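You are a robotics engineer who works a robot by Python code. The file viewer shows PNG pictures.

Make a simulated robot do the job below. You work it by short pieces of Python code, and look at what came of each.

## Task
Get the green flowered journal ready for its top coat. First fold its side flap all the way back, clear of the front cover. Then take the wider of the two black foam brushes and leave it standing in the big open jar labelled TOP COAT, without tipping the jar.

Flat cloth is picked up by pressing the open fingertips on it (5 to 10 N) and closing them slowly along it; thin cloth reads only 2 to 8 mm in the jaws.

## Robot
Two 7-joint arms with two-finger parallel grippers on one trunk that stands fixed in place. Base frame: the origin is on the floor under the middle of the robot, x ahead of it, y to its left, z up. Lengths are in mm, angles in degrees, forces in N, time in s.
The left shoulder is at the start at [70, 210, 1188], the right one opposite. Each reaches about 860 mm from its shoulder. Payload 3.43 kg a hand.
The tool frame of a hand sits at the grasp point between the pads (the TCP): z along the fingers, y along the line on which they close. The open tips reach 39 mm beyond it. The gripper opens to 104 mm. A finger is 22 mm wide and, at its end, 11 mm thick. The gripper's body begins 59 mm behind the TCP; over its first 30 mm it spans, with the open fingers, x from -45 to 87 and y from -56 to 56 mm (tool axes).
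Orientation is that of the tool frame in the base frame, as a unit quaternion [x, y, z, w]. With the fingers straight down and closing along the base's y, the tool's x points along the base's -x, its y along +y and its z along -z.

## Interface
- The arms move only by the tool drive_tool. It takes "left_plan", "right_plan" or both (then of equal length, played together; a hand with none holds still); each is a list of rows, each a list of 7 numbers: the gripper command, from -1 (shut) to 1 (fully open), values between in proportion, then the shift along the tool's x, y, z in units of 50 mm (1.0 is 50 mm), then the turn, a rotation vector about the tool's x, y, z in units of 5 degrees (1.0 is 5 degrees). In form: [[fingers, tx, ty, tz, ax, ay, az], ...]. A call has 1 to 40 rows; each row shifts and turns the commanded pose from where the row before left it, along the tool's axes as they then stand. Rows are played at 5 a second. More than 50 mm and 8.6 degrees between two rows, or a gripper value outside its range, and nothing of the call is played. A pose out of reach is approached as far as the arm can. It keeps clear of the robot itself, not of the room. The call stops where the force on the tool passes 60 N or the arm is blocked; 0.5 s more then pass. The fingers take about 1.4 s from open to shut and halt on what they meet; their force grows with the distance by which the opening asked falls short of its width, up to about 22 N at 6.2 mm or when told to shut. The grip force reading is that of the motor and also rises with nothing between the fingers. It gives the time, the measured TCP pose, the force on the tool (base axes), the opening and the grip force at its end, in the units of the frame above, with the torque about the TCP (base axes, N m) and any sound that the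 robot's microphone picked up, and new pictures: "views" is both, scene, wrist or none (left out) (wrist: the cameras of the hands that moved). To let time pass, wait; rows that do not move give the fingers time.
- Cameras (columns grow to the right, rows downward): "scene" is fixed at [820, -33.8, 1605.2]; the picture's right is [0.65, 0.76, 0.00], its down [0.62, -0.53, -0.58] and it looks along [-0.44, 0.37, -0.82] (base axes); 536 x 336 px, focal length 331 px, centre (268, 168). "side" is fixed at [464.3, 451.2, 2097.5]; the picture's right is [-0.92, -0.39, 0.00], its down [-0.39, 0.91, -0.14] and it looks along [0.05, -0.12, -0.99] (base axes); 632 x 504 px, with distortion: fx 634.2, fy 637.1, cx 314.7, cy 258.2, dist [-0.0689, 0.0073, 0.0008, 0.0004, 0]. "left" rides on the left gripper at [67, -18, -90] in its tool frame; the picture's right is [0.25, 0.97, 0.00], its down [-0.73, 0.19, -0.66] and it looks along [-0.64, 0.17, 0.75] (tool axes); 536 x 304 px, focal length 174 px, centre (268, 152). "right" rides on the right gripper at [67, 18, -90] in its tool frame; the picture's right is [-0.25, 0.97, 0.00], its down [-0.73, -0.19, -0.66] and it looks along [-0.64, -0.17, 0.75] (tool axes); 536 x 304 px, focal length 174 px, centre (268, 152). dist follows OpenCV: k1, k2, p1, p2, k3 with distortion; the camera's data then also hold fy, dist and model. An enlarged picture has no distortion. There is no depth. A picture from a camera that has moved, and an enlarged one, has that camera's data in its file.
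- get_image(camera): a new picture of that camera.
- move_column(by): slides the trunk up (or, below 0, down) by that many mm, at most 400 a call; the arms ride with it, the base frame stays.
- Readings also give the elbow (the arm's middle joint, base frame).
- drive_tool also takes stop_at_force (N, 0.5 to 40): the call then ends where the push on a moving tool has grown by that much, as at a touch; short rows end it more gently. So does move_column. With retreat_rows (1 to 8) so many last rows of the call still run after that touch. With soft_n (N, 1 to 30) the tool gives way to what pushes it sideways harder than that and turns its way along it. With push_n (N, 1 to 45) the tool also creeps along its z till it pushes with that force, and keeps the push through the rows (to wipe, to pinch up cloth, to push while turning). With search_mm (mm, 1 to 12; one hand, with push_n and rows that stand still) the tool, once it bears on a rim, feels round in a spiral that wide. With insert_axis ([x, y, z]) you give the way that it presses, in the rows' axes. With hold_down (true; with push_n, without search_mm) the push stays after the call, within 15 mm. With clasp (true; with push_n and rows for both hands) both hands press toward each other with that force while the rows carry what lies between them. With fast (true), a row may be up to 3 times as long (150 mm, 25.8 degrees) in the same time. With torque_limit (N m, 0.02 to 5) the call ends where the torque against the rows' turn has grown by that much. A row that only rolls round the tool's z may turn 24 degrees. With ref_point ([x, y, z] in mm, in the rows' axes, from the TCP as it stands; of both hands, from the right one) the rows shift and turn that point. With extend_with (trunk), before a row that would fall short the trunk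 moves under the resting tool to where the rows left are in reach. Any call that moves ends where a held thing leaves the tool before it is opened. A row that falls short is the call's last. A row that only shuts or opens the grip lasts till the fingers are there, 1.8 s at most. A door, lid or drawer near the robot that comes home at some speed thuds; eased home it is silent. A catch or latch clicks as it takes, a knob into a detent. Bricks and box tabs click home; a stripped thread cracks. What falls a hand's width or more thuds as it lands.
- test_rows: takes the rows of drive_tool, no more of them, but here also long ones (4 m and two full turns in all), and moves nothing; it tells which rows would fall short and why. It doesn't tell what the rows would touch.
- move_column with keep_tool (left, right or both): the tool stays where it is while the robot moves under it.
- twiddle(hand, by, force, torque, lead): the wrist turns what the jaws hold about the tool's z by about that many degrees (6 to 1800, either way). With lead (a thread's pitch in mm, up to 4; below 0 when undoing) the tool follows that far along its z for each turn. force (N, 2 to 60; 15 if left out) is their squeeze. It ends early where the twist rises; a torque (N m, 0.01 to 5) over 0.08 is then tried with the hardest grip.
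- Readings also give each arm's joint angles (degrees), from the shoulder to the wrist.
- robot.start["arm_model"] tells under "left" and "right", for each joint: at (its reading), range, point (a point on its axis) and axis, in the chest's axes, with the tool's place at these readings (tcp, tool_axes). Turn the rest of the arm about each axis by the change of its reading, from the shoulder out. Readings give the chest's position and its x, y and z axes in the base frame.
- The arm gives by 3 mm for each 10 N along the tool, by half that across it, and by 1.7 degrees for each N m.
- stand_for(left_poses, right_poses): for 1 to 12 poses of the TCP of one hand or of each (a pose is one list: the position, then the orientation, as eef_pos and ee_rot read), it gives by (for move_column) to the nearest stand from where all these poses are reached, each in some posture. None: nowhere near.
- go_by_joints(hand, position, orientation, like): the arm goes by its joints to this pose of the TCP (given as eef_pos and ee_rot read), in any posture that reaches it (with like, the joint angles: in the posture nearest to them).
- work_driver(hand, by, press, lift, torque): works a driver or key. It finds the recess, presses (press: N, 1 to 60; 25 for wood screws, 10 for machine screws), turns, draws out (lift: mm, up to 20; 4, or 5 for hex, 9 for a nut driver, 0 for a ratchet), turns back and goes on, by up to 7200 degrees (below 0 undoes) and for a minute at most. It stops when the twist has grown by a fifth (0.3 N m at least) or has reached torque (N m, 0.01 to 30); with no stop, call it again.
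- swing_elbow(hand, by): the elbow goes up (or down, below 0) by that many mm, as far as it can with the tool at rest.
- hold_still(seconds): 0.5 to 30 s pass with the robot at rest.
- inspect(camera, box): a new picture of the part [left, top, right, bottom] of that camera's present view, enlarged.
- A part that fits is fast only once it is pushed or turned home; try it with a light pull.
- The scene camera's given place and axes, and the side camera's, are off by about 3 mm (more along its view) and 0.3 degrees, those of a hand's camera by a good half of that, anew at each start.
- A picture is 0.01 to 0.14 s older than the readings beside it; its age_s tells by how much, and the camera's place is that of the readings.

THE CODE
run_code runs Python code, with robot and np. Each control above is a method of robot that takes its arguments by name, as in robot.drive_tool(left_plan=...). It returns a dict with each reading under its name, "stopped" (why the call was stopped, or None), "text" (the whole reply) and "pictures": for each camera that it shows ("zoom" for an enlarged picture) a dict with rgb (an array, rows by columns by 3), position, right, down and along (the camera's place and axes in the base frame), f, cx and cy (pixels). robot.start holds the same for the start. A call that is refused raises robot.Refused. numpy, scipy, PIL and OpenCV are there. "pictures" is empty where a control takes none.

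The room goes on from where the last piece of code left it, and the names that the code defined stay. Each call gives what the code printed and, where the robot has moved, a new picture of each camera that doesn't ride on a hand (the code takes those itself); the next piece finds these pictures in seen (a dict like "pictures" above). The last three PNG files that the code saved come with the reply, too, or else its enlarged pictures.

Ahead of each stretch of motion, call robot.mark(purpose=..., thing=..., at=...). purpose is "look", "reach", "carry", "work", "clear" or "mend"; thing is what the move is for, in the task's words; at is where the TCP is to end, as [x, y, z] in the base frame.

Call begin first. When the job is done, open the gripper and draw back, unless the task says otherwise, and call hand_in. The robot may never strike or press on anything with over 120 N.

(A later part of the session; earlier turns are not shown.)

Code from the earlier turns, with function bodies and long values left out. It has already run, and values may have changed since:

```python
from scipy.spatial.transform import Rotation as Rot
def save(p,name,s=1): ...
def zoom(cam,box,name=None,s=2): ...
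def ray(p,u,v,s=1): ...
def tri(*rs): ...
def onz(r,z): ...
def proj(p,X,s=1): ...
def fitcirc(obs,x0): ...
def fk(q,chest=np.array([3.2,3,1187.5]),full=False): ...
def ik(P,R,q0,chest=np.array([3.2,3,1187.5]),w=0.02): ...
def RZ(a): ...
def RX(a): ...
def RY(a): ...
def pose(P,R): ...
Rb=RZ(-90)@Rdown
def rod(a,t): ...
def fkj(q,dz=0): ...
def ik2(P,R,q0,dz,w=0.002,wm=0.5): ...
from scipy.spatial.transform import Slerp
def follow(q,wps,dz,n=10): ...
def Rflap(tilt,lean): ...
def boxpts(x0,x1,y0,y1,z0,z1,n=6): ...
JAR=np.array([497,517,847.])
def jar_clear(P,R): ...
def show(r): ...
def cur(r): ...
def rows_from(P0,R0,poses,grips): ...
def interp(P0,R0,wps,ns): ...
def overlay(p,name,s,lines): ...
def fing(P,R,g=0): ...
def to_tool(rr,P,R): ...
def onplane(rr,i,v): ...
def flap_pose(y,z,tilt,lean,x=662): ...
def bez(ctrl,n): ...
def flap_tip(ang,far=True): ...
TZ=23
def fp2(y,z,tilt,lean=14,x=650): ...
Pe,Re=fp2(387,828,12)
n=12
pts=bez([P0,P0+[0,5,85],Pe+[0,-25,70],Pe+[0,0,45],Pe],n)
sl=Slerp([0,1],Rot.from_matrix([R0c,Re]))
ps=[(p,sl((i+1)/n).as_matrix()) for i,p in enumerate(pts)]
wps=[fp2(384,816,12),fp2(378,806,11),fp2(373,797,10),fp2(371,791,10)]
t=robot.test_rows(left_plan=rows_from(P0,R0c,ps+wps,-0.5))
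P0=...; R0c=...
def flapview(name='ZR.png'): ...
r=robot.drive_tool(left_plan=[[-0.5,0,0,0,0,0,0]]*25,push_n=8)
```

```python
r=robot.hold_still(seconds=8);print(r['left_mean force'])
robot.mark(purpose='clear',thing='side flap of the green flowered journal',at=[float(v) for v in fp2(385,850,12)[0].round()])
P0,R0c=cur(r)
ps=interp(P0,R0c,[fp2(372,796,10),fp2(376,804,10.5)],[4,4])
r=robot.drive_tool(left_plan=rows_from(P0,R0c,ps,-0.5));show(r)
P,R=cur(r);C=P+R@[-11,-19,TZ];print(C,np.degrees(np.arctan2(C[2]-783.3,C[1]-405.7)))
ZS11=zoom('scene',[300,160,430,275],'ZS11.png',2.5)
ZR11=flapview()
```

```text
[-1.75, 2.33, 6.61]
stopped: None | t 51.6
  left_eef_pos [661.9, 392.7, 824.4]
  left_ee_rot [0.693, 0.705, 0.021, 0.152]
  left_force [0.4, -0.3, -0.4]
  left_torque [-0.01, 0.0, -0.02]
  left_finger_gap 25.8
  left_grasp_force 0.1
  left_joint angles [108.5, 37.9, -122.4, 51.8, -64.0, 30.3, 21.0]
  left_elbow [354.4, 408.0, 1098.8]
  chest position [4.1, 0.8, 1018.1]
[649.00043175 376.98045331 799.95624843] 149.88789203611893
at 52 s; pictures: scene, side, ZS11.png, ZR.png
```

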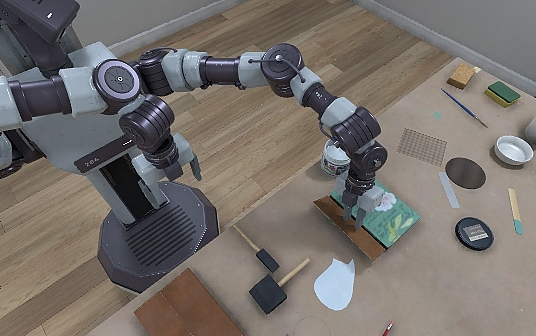

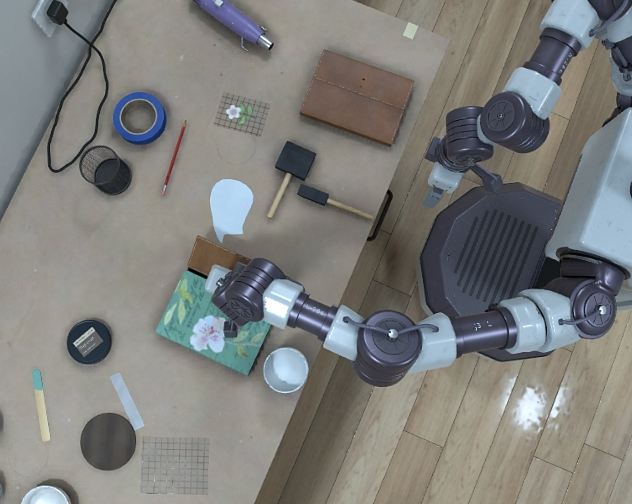

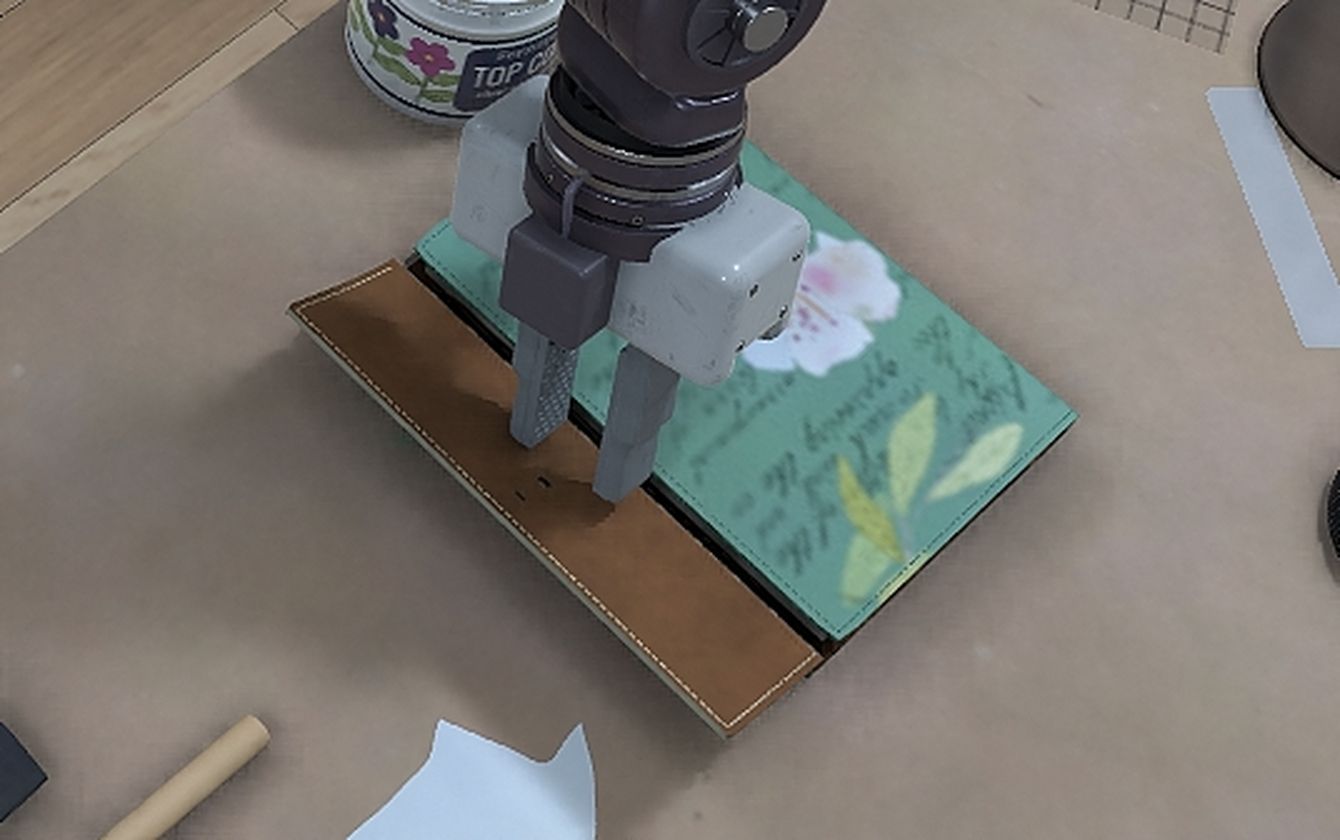

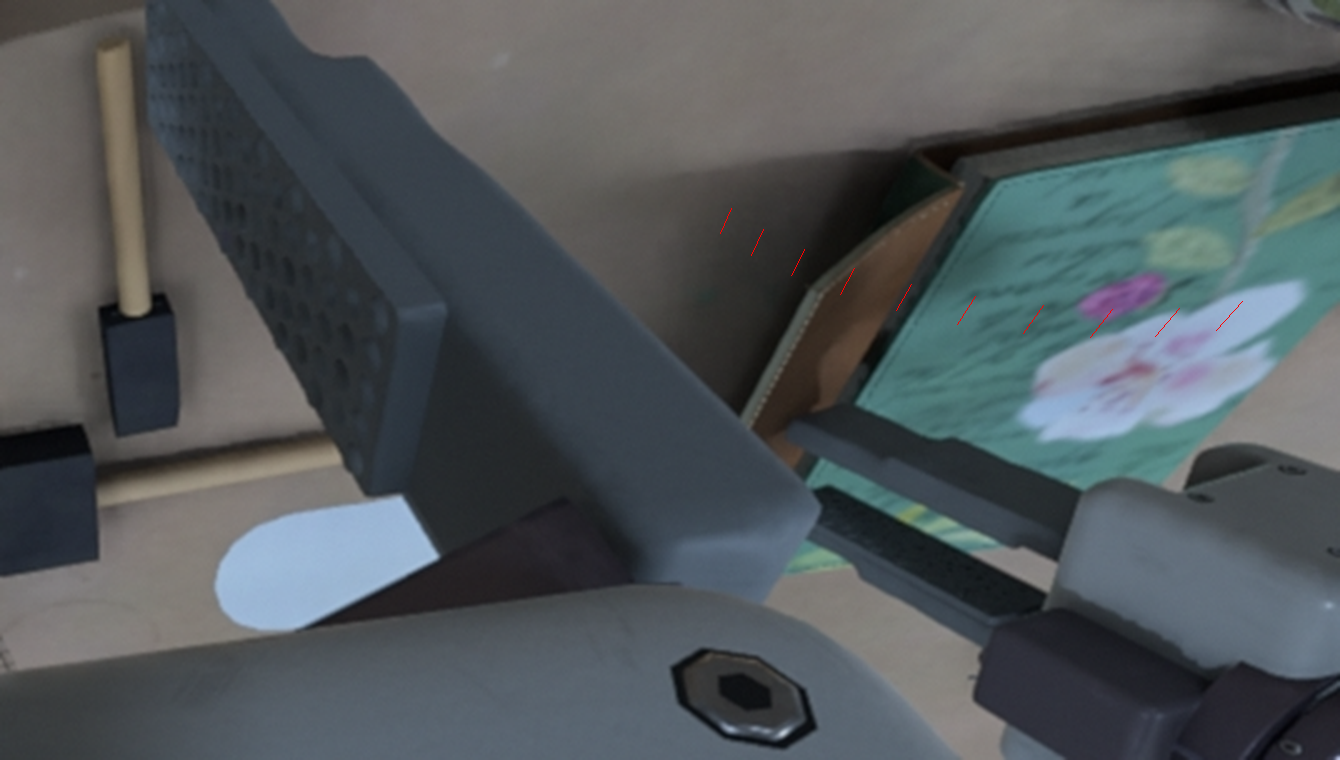

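```python
P0,R0c=cur(r)
ps=interp(P0,R0c,[fp2(380,814,11),fp2(381,832,12),fp2(379,855,13)],[5,5,3])
r=robot.drive_tool(left_plan=rows_from(P0,R0c,ps,-0.5));show(r)
P,R=cur(r);C=P+R@[-11,-19,TZ];print(C,np.degrees(np.arctan2(C[2]-783.3,C[1]-405.7)))
ZS12=zoom('scene',[340,200,430,275]);overlay(ZS12,'ZS12.png',2,[('red',[flap_tip(a),flap_tip(a)+[10,0,0]]) for a in range(90,181,10)])
ZR12=flapview()
```

```text
stopped: None | t 54.6
  left_eef_pos [665.5, 396.4, 878.7]
  left_ee_rot [0.686, 0.709, 0.007, 0.164]
  left_force [-0.4, 0.2, 0.3]
  left_torque [-0.03, -0.01, -0.01]
  left_finger_gap 25.8
  left_grasp_force 0.0
  left_joint angles [113.1, 33.8, -126.9, 43.0, -69.0, 40.2, 16.5]
  left_elbow [362.5, 387.6, 1121.8]
  chest position [4.1, 0.7, 1018.1]
[652.6914615  379.61164901 854.92832331] 110.01255291600923
at 55 s; pictures: scene, side, ZS12.png, ZR.png
```

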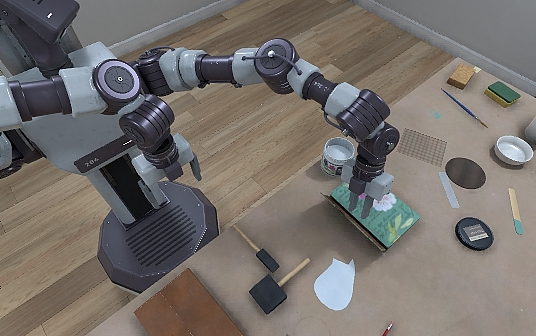

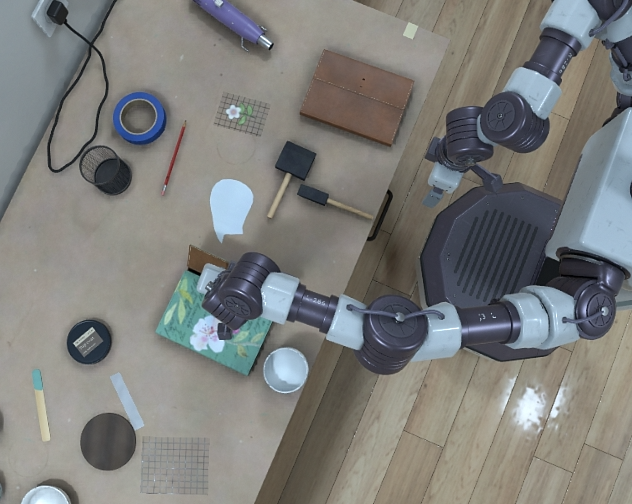

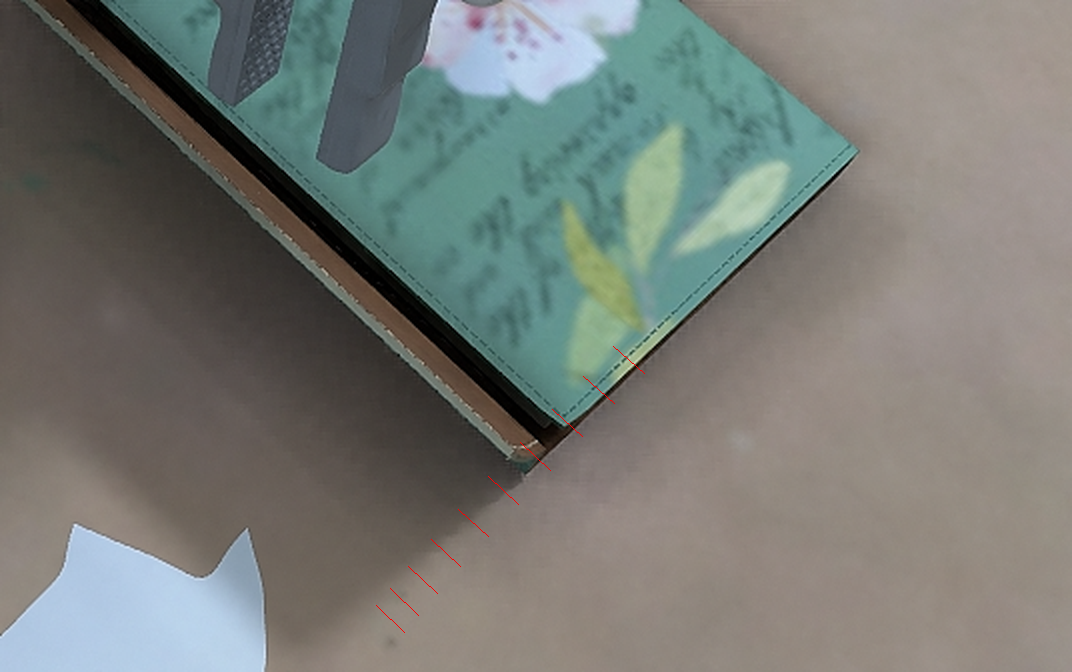

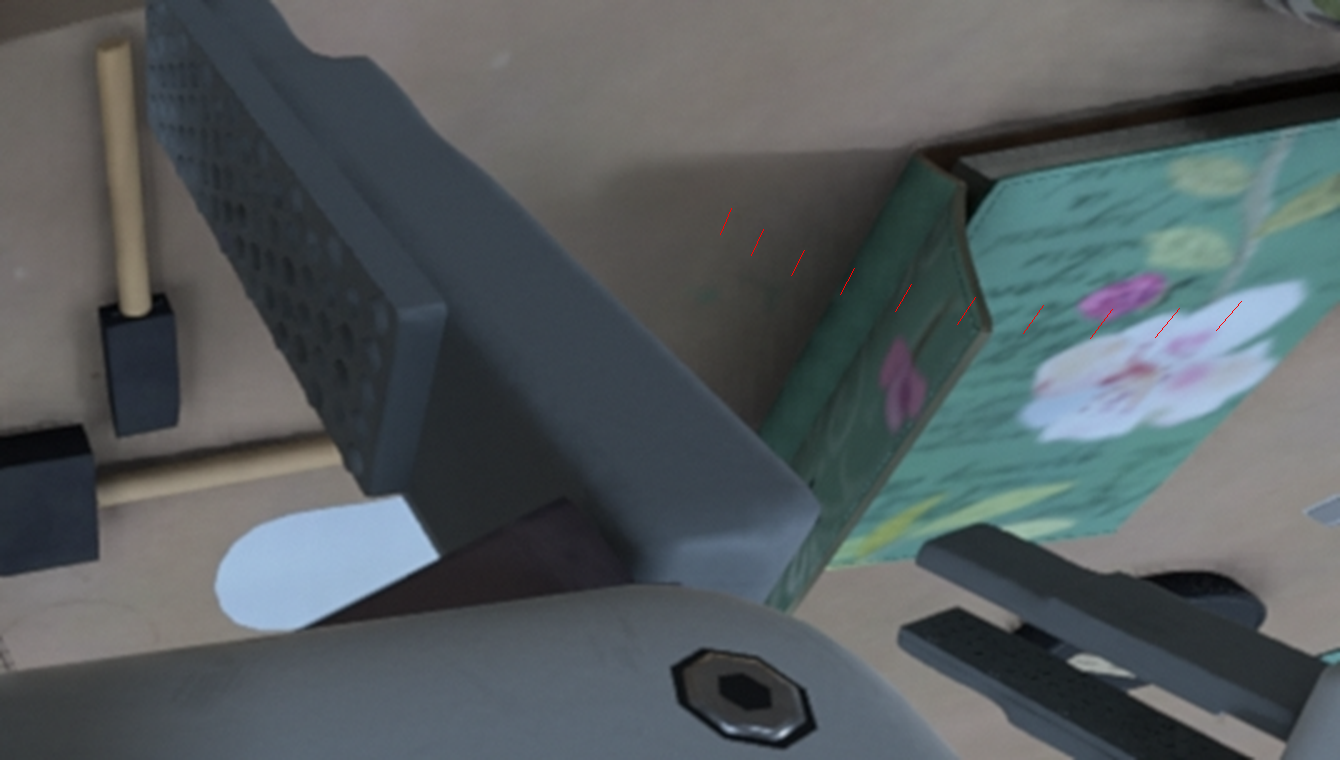

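```python
Rg=RZ(-0.6)@RX(-25)@Rb
Pg=np.array([659,210,786.5])
Ppg=Pg+[0,2,22]
robot.mark(purpose='reach',thing='wider black foam brush',at=[float(v) for v in Pg.round()])
P0,R0c=cur(r)
n=9
pts=bez([P0,P0+[0,-50,18],Ppg+[0,15,70],Ppg],n)
sl=Slerp([0,1],Rot.from_matrix([R0c,Rg]))
ps=[(p,sl((i+1)/n).as_matrix()) for i,p in enumerate(pts)]
for p,R_ in ps: print((p+R_@[-11,-24,TZ]).round(),(p+R_@[11,-24,TZ]).round(),(p+R_@[87,-35,-72]).round(),(p+R_@[100,-35,-95]).round())
rows=rows_from(P0,R0c,ps,-0.5)
t=robot.test_rows(left_plan=rows+rows_from(*ps[-1],[(Pg-[0,0,3],Rg)],-0.5));print(t['text'])
if 'every row' in t['text']:
    r=robot.drive_tool(left_plan=rows);show(r)
    P,R=cur(r)
    L13=zoom('left',[180,60,360,210],'L13.png',2.5)
    ZR13=flapview()
```

```text
[647. 360. 859.] [647. 381. 854.] [616. 477. 923.] [611. 495. 941.]
[645. 337. 862.] [645. 358. 856.] [617. 456. 924.] [613. 474. 942.]
[644. 312. 862.] [644. 333. 855.] [618. 432. 921.] [615. 451. 939.]
[642. 285. 859.] [642. 306. 852.] [619. 408. 916.] [616. 427. 933.]
[640. 260. 852.] [640. 281. 845.] [620. 384. 907.] [618. 404. 924.]
[638. 236. 842.] [639. 257. 835.] [621. 362. 895.] [619. 382. 912.]
[637. 216. 829.] [637. 237. 821.] [622. 343. 879.] [621. 364. 896.]
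[636. 201. 813.] [636. 221. 804.] [623. 329. 860.] [623. 350. 876.]
[635. 193. 792.] [635. 213. 783.] [625. 322. 837.] [625. 343. 852.]
every row is in reach
stopped: None | t 57.6
  left_eef_pos [657.5, 210.8, 808.3]
  left_ee_rot [0.693, 0.687, -0.154, 0.155]
  left_force [-0.5, -0.4, 0.6]
  left_torque [0.0, 0.02, 0.02]
  left_finger_gap 25.8
  left_grasp_force 0.0
  left_joint angles [101.5, 21.4, -115.9, 42.5, -70.8, 46.2, 26.8]
  left_elbow [404.0, 313.5, 1073.6]
  chest position [3.4, 1.3, 1017.4]
at 58 s; pictures: scene, side, L13.png, ZR.png
```

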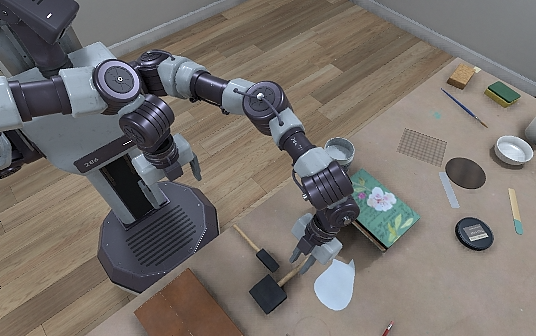

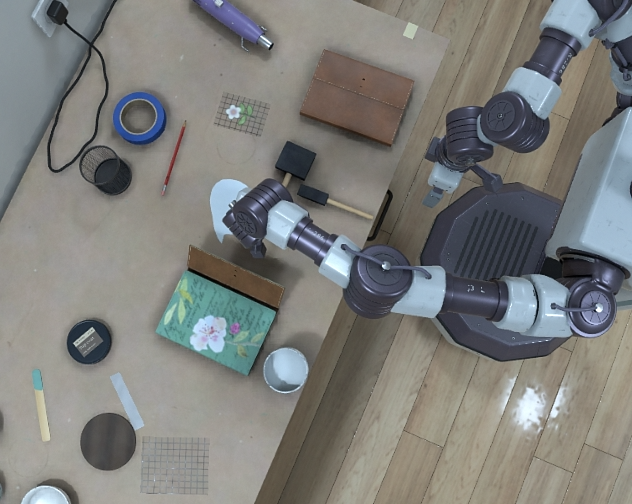

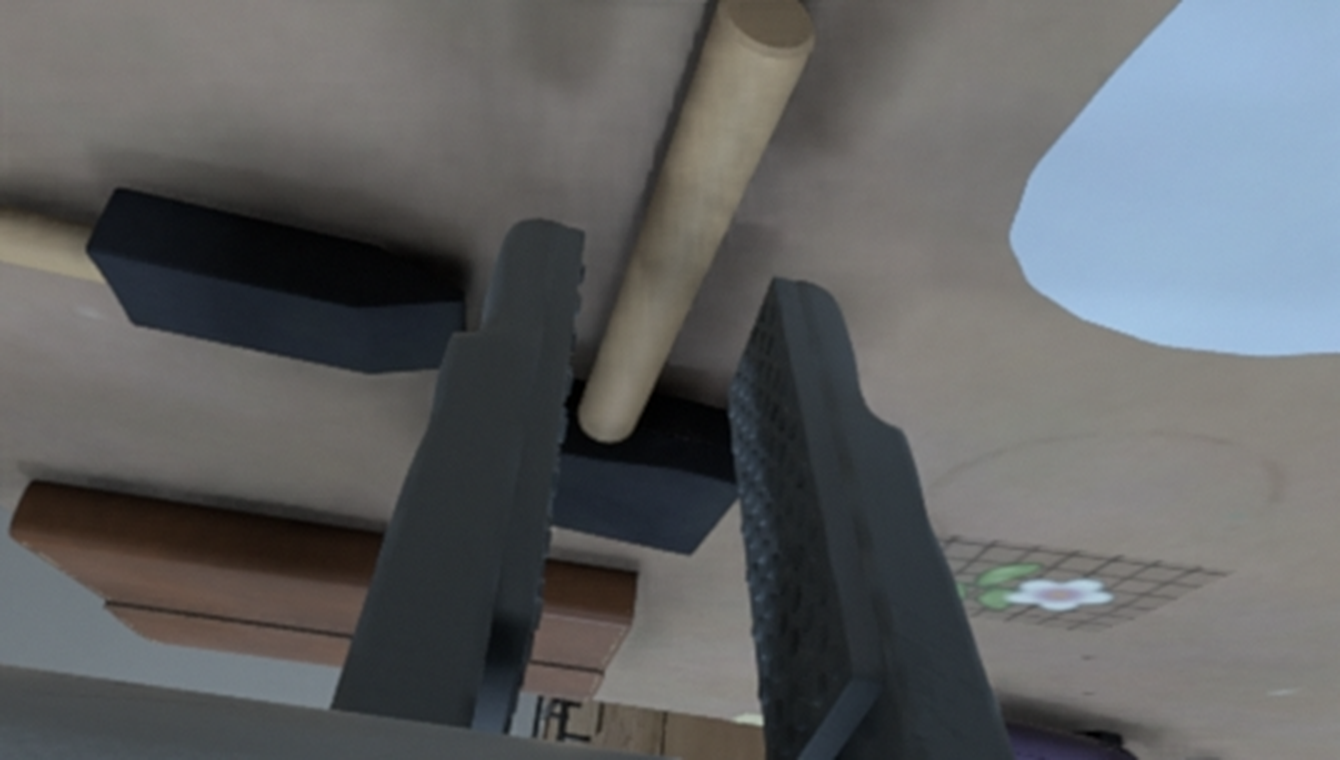

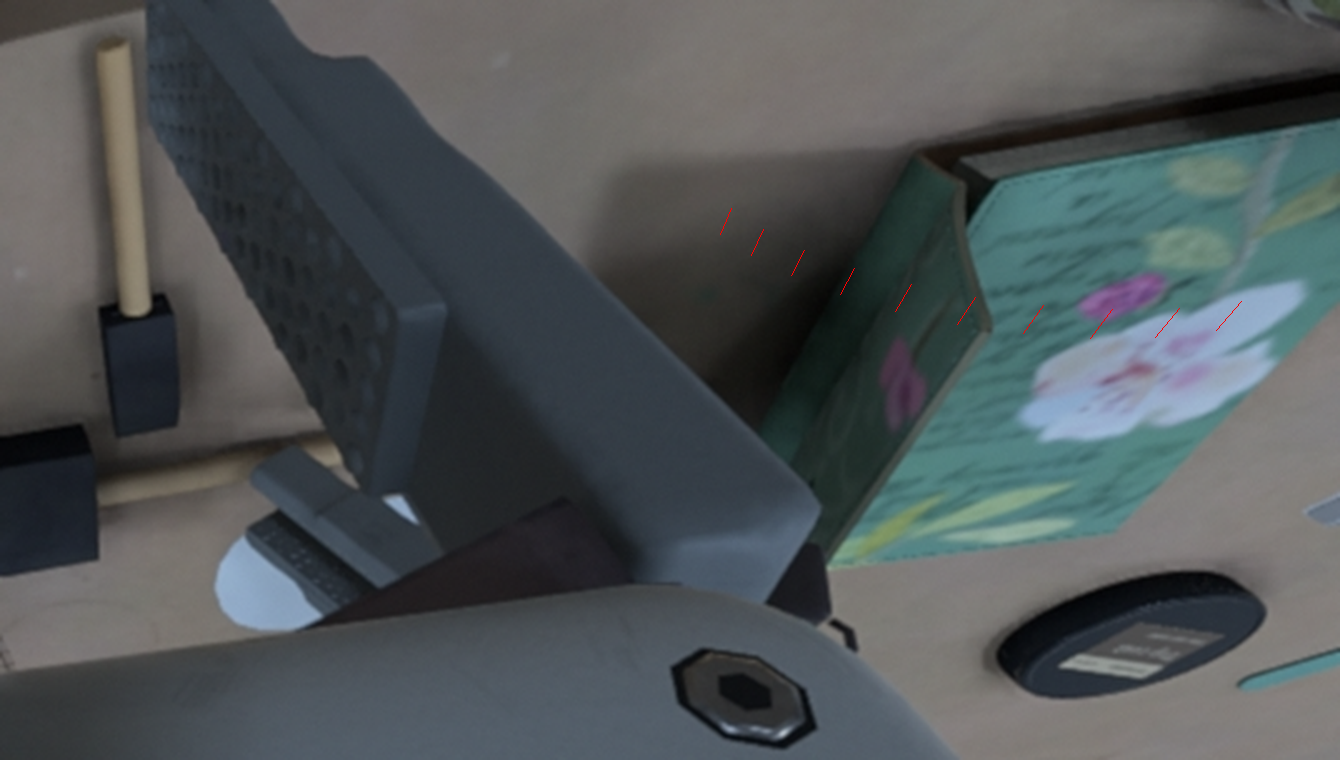

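```python
e=onz(ray(L13,766,18,2.5),767);ro=onz(ray(L13,607,418,2.5),769);print(e,ro)
xh=np.interp(203,[ro[1],e[1]],[ro[0],e[0]]);print(xh)
P0,R0c=cur(r)
Pg=np.array([xh,210,785.5])
ps=interp(P0,R0c,[(Pg+[0,0,7],Rg),(Pg,Rg)],[3,4])
r=robot.drive_tool(left_plan=rows_from(P0,R0c,ps,[-0.5,-0.5,-0.58,-0.58,-0.58,-0.58,-0.58]),stop_at_force=3);show(r)
L14=zoom('left',[180,40,380,210],'L14.png',2)
ZR14=zoom('right',[340,140,460,210],'ZR14.png',2)
```

```text
[659.4 239.  767. ] [658.6 130.7 769. ]
659.1340720221607
stopped: None | t 59.2
  left_eef_pos [659.8, 210.0, 786.5]
  left_ee_rot [0.696, 0.685, -0.152, 0.151]
  left_force [0.5, -1.6, 2.3]
  left_torque [-0.01, -0.02, 0.0]
  left_finger_gap 21.8
  left_grasp_force 0.0
  left_joint angles [99.2, 20.1, -117.0, 40.5, -69.1, 46.3, 26.2]
  left_elbow [410.9, 304.7, 1062.3]
  chest position [3.3, 1.2, 1017.5]
at 59 s; pictures: scene, side, L14.png, ZR14.png
```

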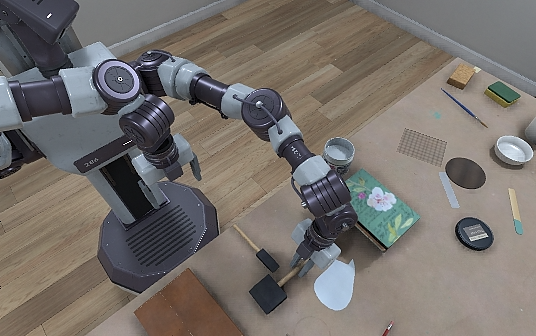

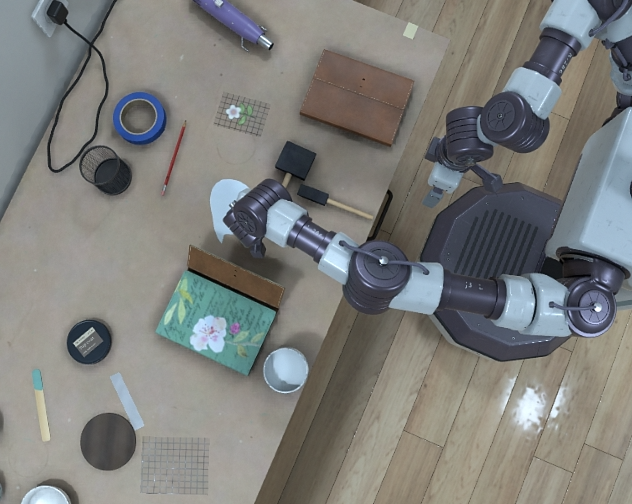

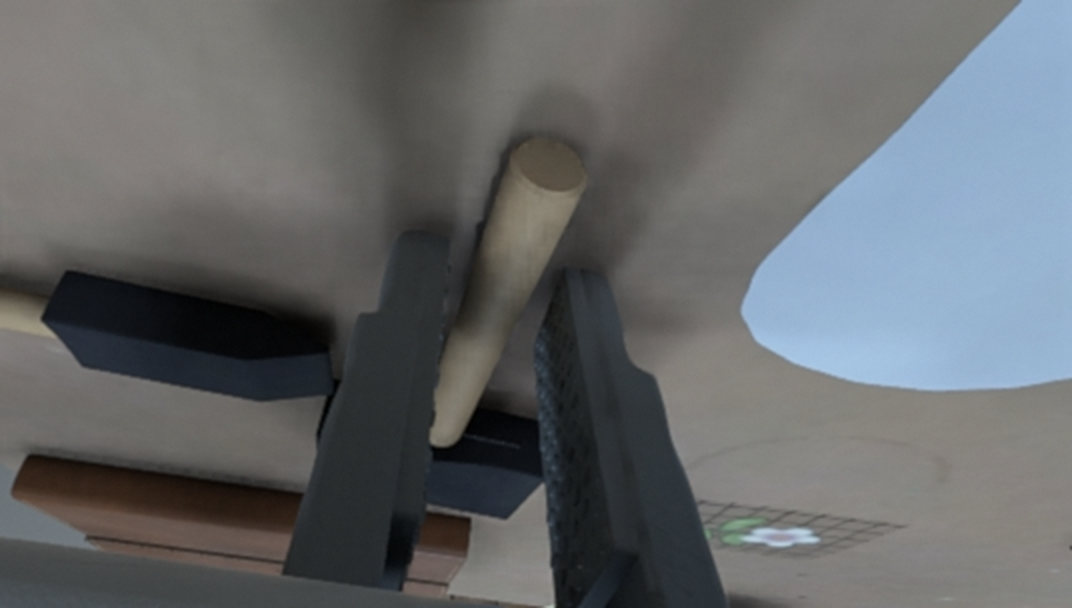

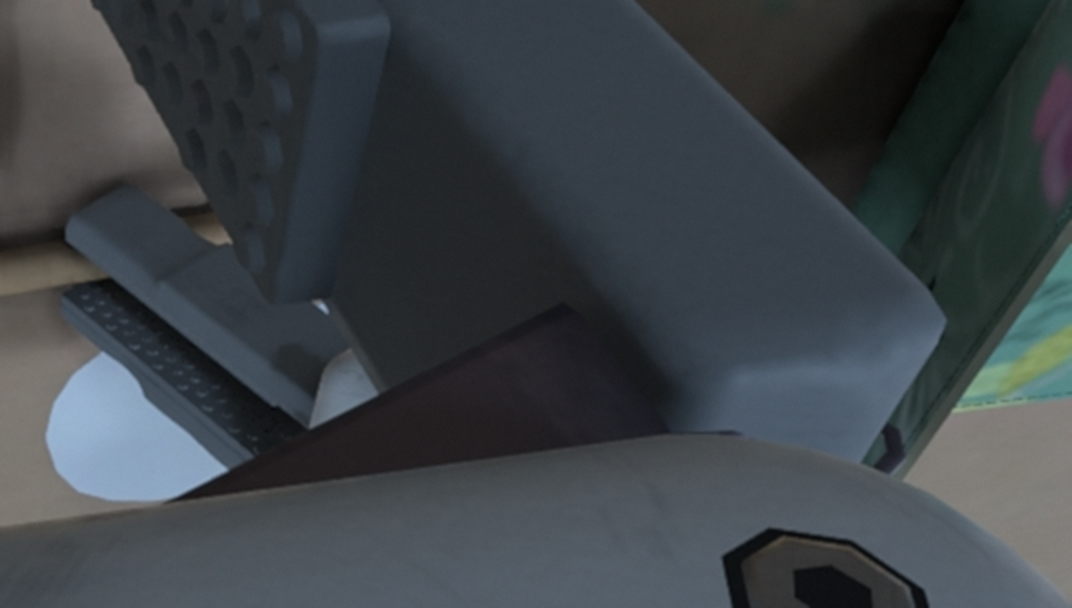

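```python
r=robot.drive_tool(left_plan=[[-1,0,0,0,0,0,0]]);show(r)
Pgr,Rgr=cur(r)
L15=zoom('left',[180,40,380,210],'L15.png',2)
ZR15=zoom('right',[280,130,400,200],'ZR15.png',2.5)
ZS15=zoom('scene',[235,235,335,320],'ZS15.png',2.5)
```

```text
stopped: None | t 60.0
  left_eef_pos [660.8, 209.6, 785.0]
  left_ee_rot [0.696, 0.685, -0.153, 0.15]
  left_force [0.3, -0.1, -0.1]
  left_torque [0.02, -0.02, 0.0]
  left_finger_gap 12.1
  left_grasp_force 21.4
  left_joint angles [99.1, 20.0, -117.2, 40.3, -69.0, 46.6, 26.1]
  left_elbow [410.1, 304.7, 1061.6]
  chest position [3.4, 1.3, 1017.4]
at 60 s; pictures: scene, side, L15.png, ZR15.png, ZS15.png
```

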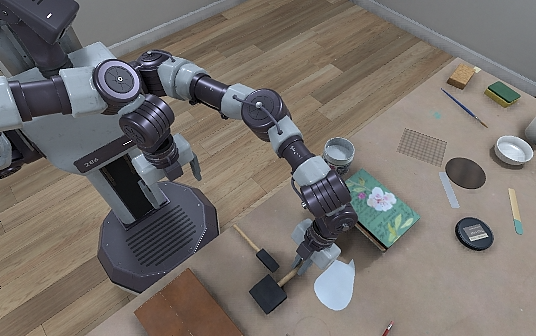

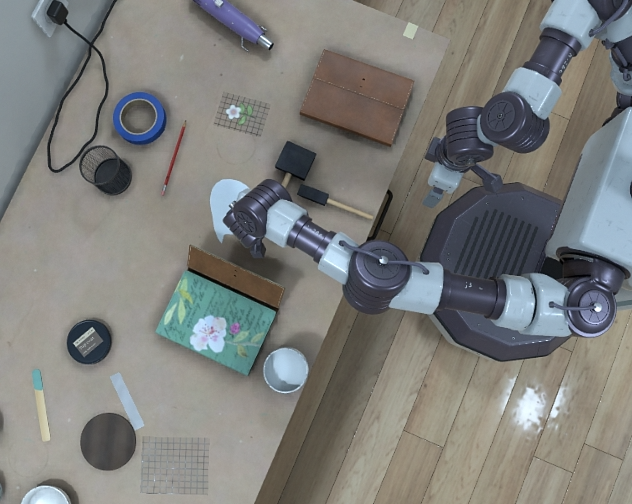

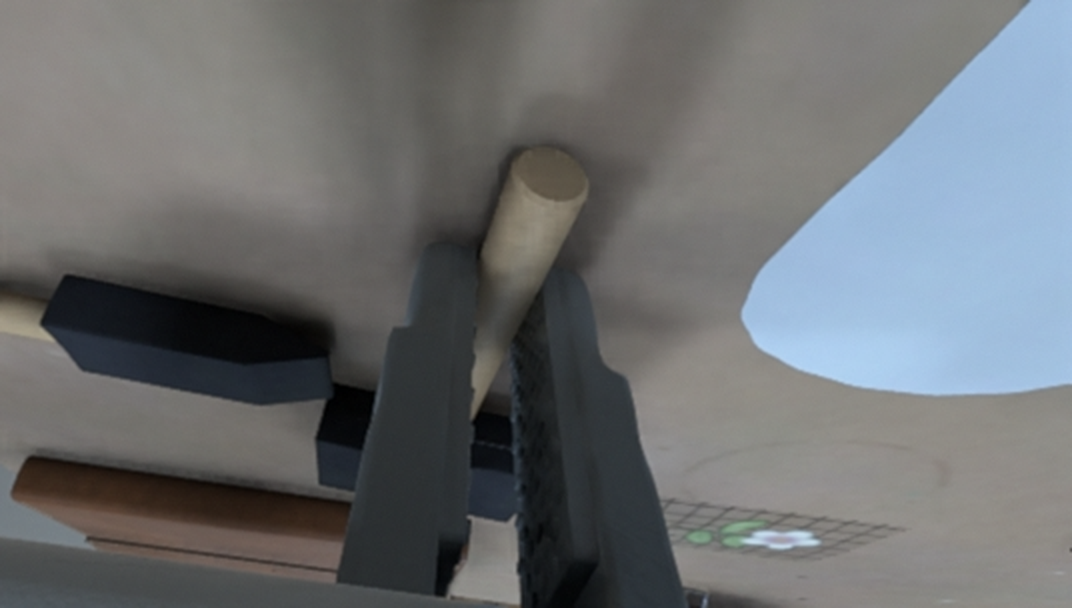

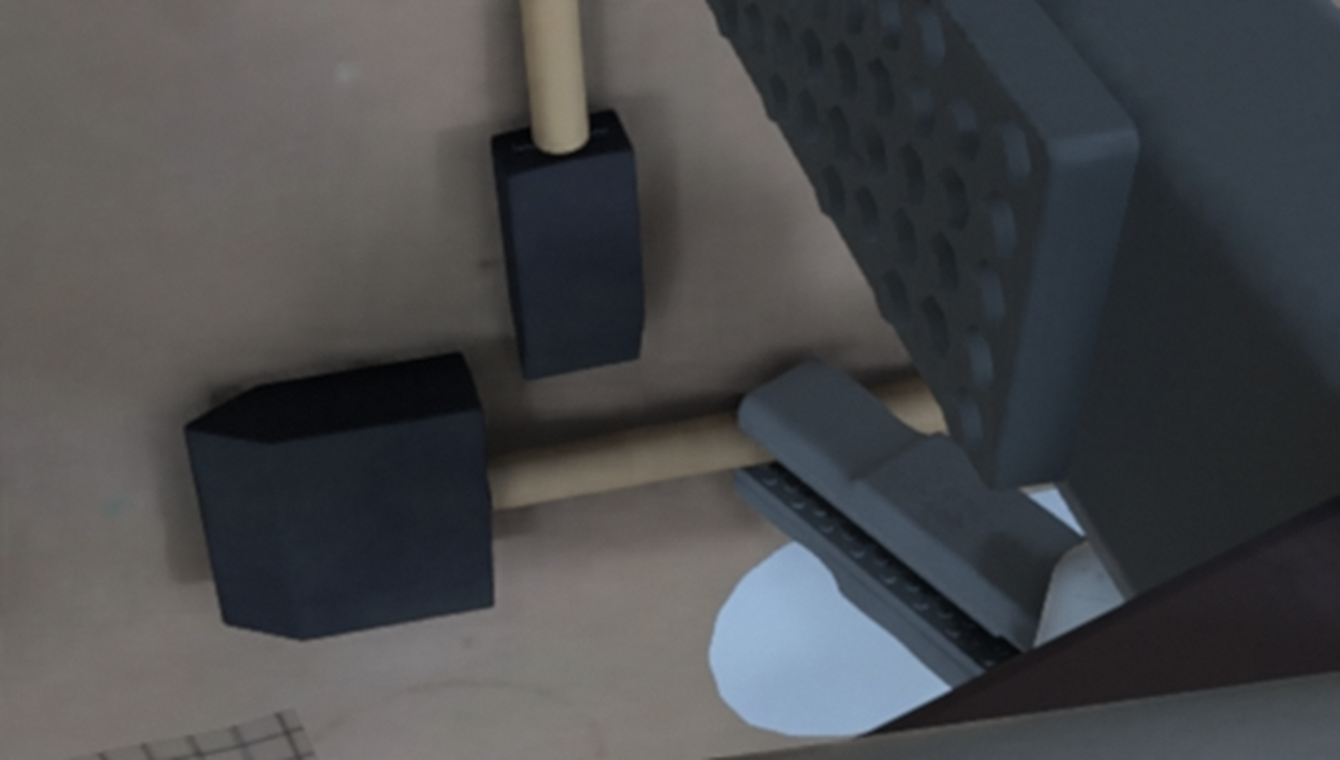

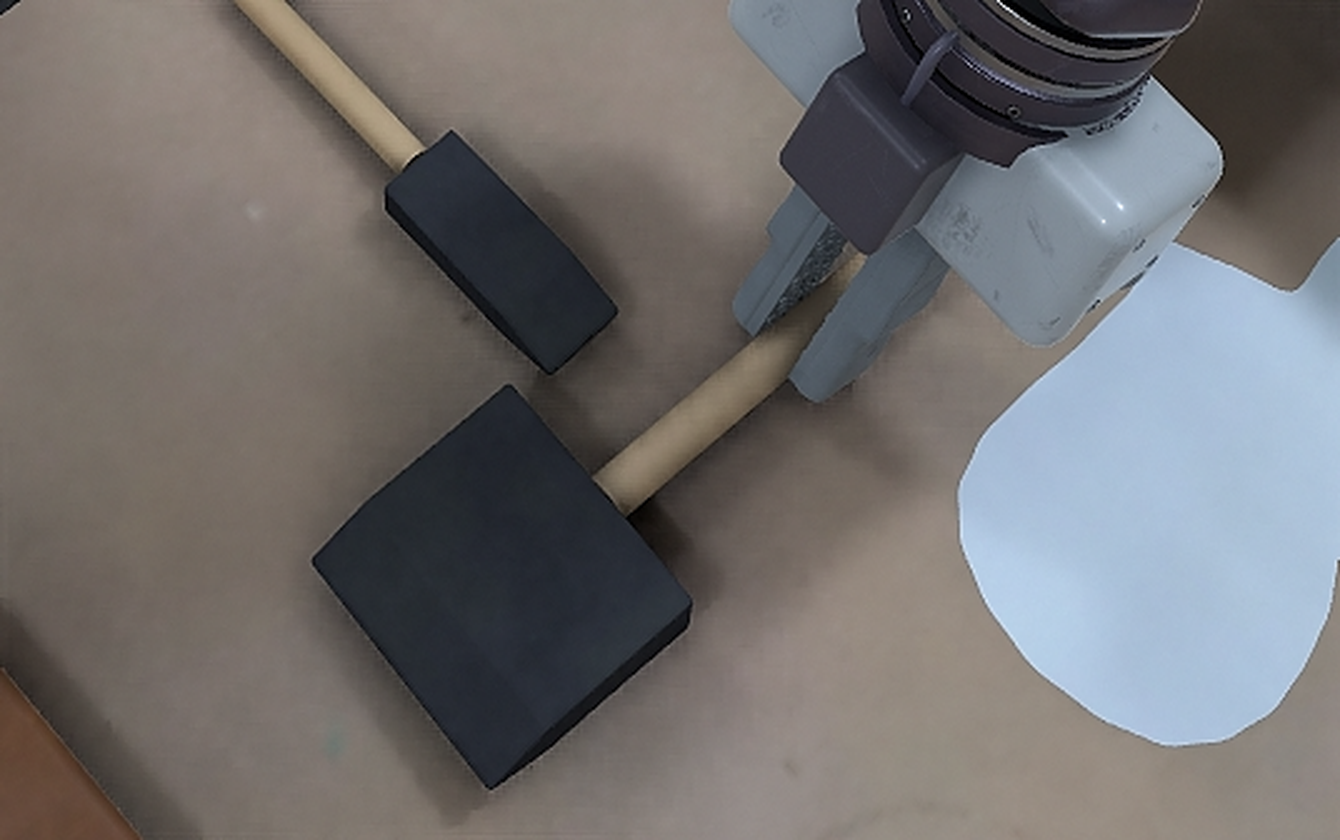

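```python
def tt(X): return Rgr.T@(np.array(X,float)-Pgr)
BT=dict(tip=tt([658,71.2,769]),tipn=tt([623,72,769]),tipf=tt([693,70.5,769]),root=tt([659,135,769]),end=tt([661,241,768]))
print(BT)
Rj=RZ(-90)@RX(90)@RX(-25)@Rb
Pov=np.array([497,517,880.])-Rj@BT['tip'];print(Pov,Rj@(BT['end']-BT['tip']))
robot.mark(purpose='carry',thing='wider black foam brush',at=[float(v) for v in (Pov-[0,0,115]).round()])
P0,R0c=cur(r)
ps=[(P0+[0,0,6],R0c),(P0+[-1,0,20],R0c),(P0+[-3,0,40],R0c),(P0+[-6,0,60],R0c)]
r=robot.drive_tool(left_plan=rows_from(P0,R0c,ps,-1));show(r)
L16=zoom('left',[180,40,380,210],'L16.png',2)
P,R=cur(r)
def brushlines(P,R): return [('red',[P+R@BT['tipn'],P+R@BT['tipf']]),('red',[P+R@BT['tip'],P+R@BT['end']])]
ZS16=zoom('scene',[225,205,355,320]);overlay(ZS16,'ZS16.png',2,brushlines(P,R))
```

```text
{'tip': array([-119.01253724,   -0.55742684,   72.48520714]), 'tipn': array([-118.78620939,  -35.56576059,   72.41210625]), 'tipf': array([-119.14806223,   34.44929618,   72.5164482 ]), 'root': array([-61.06602331,  -0.58519934,  45.77115182]), 'end': array([35.63225091, -0.29201741,  2.29290661])}
[ 481.60296394  516.44257316 1018.4955615 ] [  1.73988299  -0.26540943 169.82032377]
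stopped: None | t 61.3
  left_eef_pos [653.9, 208.7, 845.4]
  left_ee_rot [0.696, 0.685, -0.152, 0.151]
  left_force [0.0, -0.1, -1.4]
  left_torque [0.02, -0.04, -0.02]
  left_finger_gap 12.1
  left_grasp_force 22.3
  left_joint angles [106.5, 20.5, -120.0, 43.8, -71.8, 50.4, 28.0]
  left_elbow [402.8, 307.8, 1102.7]
  chest position [4.2, 1.3, 1017.1]
at 61 s; pictures: scene, side, L16.png, ZS16.png
```

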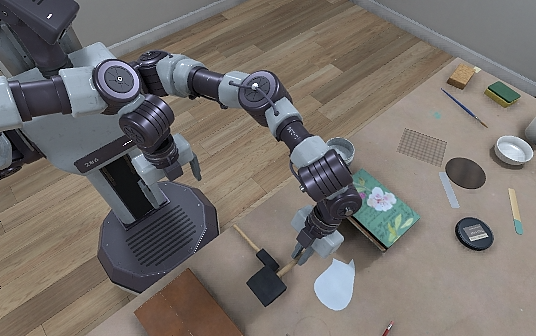

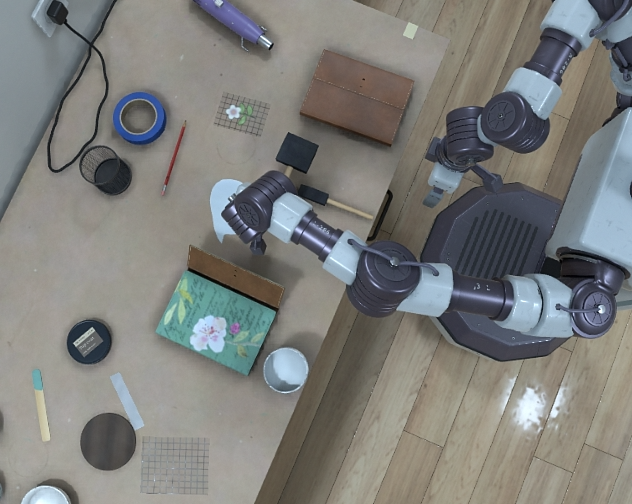

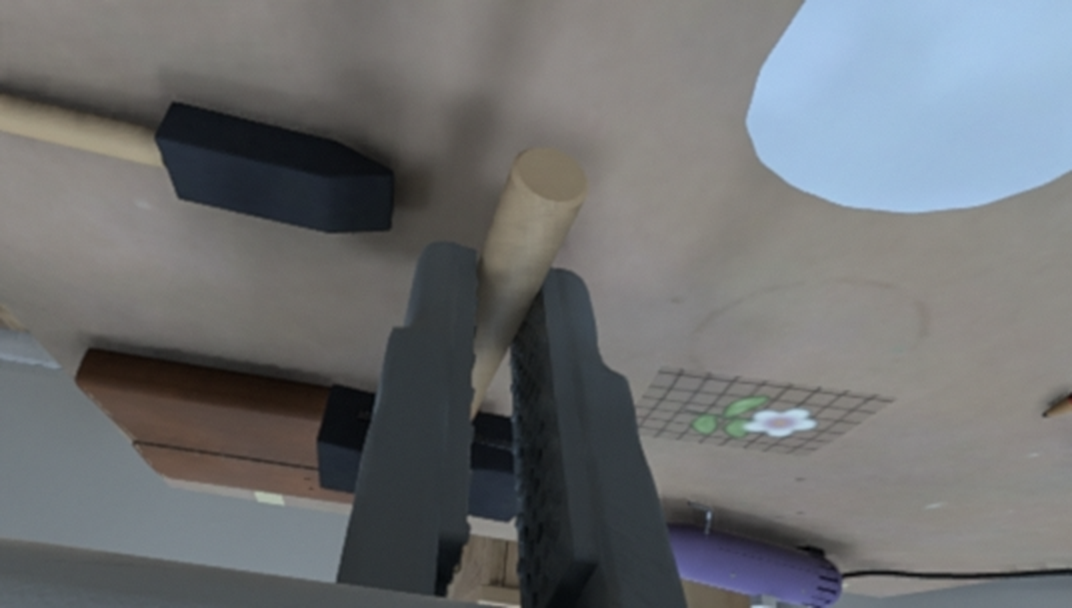

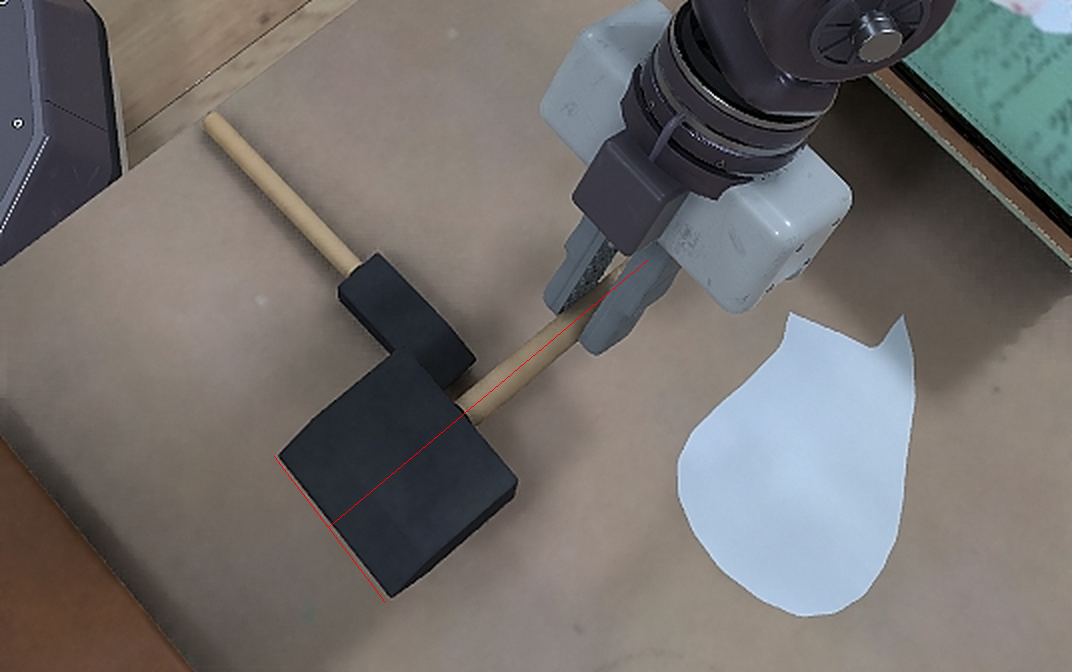

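```python
P0,R0c=cur(r)
n=22
Pov=np.array([497,517,878.])-Rj@BT['tip']
from math import comb
def bezt(ctrl,t):
    c=np.array(ctrl,float);m=len(c)-1
    return sum(comb(m,i)*(1-t)**(m-i)*t**i*c[i] for i in range(m+1))
sl=Slerp([0,1],Rot.from_matrix([R0c,Rj]))
ts=np.linspace(0,1,n+1)[1:];ts=0.4*ts+0.6*(3*ts**2-2*ts**3)
ctrl=[P0,P0+[-40,20,150],Pov+[40,-110,35],Pov]
ps=[(bezt(ctrl,t),sl(min(t,1)).as_matrix()) for t in ts]
for p,R_ in ps: print(p.round(),(p+R_@BT['tipn']).round(),(p+R_@BT['tipf']).round(),'wrist',(p-200*R_[:,2]).round(),jar_clear(p,R_))
rows=rows_from(P0,R0c,ps,-1)
print(max(np.linalg.norm(x[4:])*5 for x in rows),max(np.linalg.norm(x[1:4])*50 for x in rows))
t=robot.test_rows(left_plan=rows+rows_from(*ps[-1],[(Pov-[0,0,40],Rj),(Pov-[0,0,80],Rj),(Pov-[0,0,118],Rj),(Pov+[-50,0,-90],Rj),(Pov+[-90,0,-20],Rj)],-1));print(t['text'])
```

```text
[651. 210. 855.] [610.  74. 834.] [680.  71. 836.] wrist [ 649.  289. 1039.] (np.float64(170.0), np.float64(873.0))
[647. 213. 867.] [603.  79. 841.] [673.  73. 845.] wrist [ 642.  286. 1054.] (np.float64(172.0), np.float64(888.0))
[643. 217. 882.] [594.  86. 847.] [663.  78. 854.] wrist [ 632.  282. 1070.] (np.float64(175.0), np.float64(904.0))
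[637. 223. 897.] [584.  97. 854.] [652.  84. 864.] wrist [ 620.  280. 1088.] (np.float64(179.0), np.float64(923.0))
[630. 231. 914.] [572. 111. 861.] [639.  94. 874.] wrist [ 605.  279. 1106.] (np.float64(182.0), np.float64(943.0))
[621. 242. 930.] [561. 128. 868.] [626. 107. 883.] wrist [ 588.  280. 1124.] (np.float64(185.0), np.float64(964.0))
[612. 255. 947.] [549. 149. 873.] [611. 123. 891.] wrist [ 568.  284. 1140.] (np.float64(190.0), np.float64(985.0))
[602. 271. 962.] [537. 174. 878.] [596. 142. 898.] wrist [ 547.  290. 1154.] (np.float64(196.0), np.float64(1001.0))
[591. 288. 977.] [526. 202. 881.] [582. 165. 903.] wrist [ 524.  299. 1165.] (np.float64(204.0), np.float64(1009.0))
[579. 308. 989.] [516. 233. 884.] [567. 191. 907.] wrist [ 500.  310. 1173.] (np.float64(212.0), np.float64(1015.0))
[ 568.  329. 1000.] [508. 266. 886.] [554. 219. 909.] wrist [ 475.  325. 1178.] (np.float64(215.0), np.float64(1020.0))
[ 556.  351. 1009.] [501. 301. 887.] [542. 249. 909.] wrist [ 451.  341. 1179.] (np.float64(209.0), np.float64(1022.0))
[ 545.  373. 1016.] [495. 336. 887.] [531. 279. 909.] wrist [ 427.  360. 1177.] (np.float64(199.0), np.float64(1024.0))
[ 534.  395. 1022.] [491. 370. 887.] [521. 310. 907.] wrist [ 404.  380. 1173.] (np.float64(190.0), np.float64(1024.0))
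[ 524.  417. 1025.] [489. 403. 886.] [514. 340. 904.] wrist [ 383.  401. 1166.] (np.float64(183.0), np.float64(1023.0))
[ 514.  437. 1026.] [488. 434. 885.] [508. 368. 900.] wrist [ 364.  421. 1158.] (np.float64(178.0), np.float64(1020.0))
[ 506.  456. 1026.] [488. 462. 884.] [503. 395. 896.] wrist [ 348.  442. 1148.] (np.float64(174.0), np.float64(1017.0))
[ 499.  472. 1025.] [489. 487. 883.] [500. 419. 892.] wrist [ 333.  461. 1137.] (np.float64(170.0), np.float64(1013.0))
[ 493.  487. 1023.] [491. 509. 882.] [498. 440. 888.] wrist [ 322.  479. 1127.] (np.float64(168.0), np.float64(1008.0))
[ 488.  499. 1021.] [493. 527. 880.] [497. 457. 884.] wrist [ 312.  494. 1117.] (np.float64(166.0), np.float64(1003.0))
[ 484.  509. 1019.] [495. 541. 879.] [497. 471. 881.] wrist [ 305.  507. 1108.] (np.float64(162.0), np.float64(999.0))
[ 482.  516. 1016.] [497. 552. 878.] [497. 482. 878.] wrist [ 300.  516. 1101.] (np.float64(159.0), np.float64(995.0))
7.034810185263922 26.429946096165853
every row is in reach
at 61 s; pictures: scene, side
```

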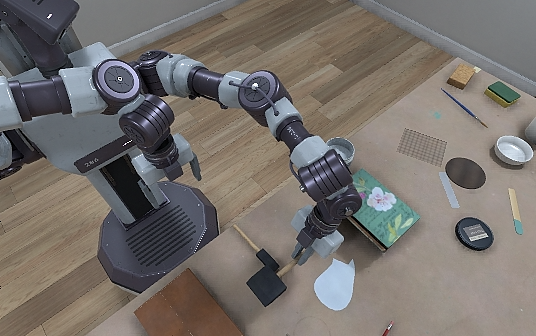

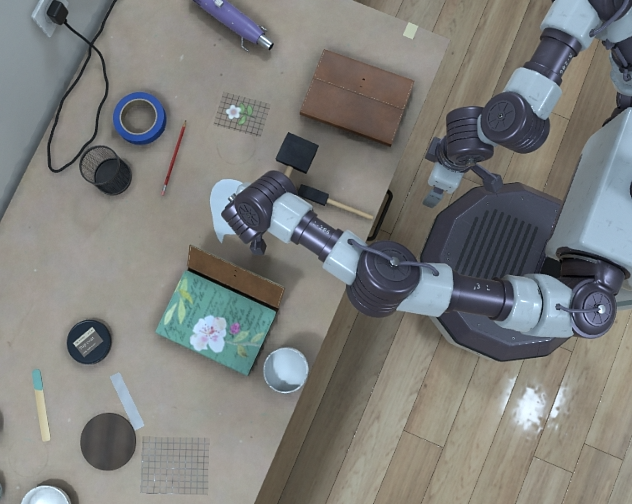

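```python
r=robot.drive_tool(left_plan=rows);show(r)
P,R=cur(r);print('tip',P+R@BT['tip'],'axis',R@(BT['end']-BT['tip']))
def circ(c,rad,n=48): return [np.array(c)+rad*np.array([np.cos(a),np.sin(a),0]) for a in np.linspace(0,2*np.pi,n)]
L17=zoom('left',[180,70,380,220]);overlay(L17,'L17.png',2.5,brushlines(P,R)+[('lime',circ(JAR,43))])
ZS17=zoom('scene',[295,85,385,180]);overlay(ZS17,'ZS17.png',2.5,brushlines(P,R)+[('lime',circ(JAR,43))])
ZT17=zoom('side',[245,330,345,415]);overlay(ZT17,'ZT17.png',2,brushlines(P,R)+[('lime',circ(JAR,43))])
```

```text
stopped: None | t 67.0
  left_eef_pos [482.3, 519.2, 1018.5]
  left_ee_rot [0.843, 0.001, 0.537, 0.0]
  left_force [0.0, 0.1, -0.2]
  left_torque [0.0, -0.03, 0.01]
  left_finger_gap 12.1
  left_grasp_force 22.1
  left_joint angles [146.2, 98.5, -106.1, 115.6, -66.8, -9.3, -75.0]
  left_elbow [65.3, 568.1, 993.9]
  chest position [1.8, 2.2, 1018.1]
tip [497.68445893 519.63449911 880.00260062] axis [ 1.75456977e+00 -7.98823193e-02  1.69820361e+02]
at 67 s; pictures: scene, side, L17.png, ZS17.png, ZT17.png
```

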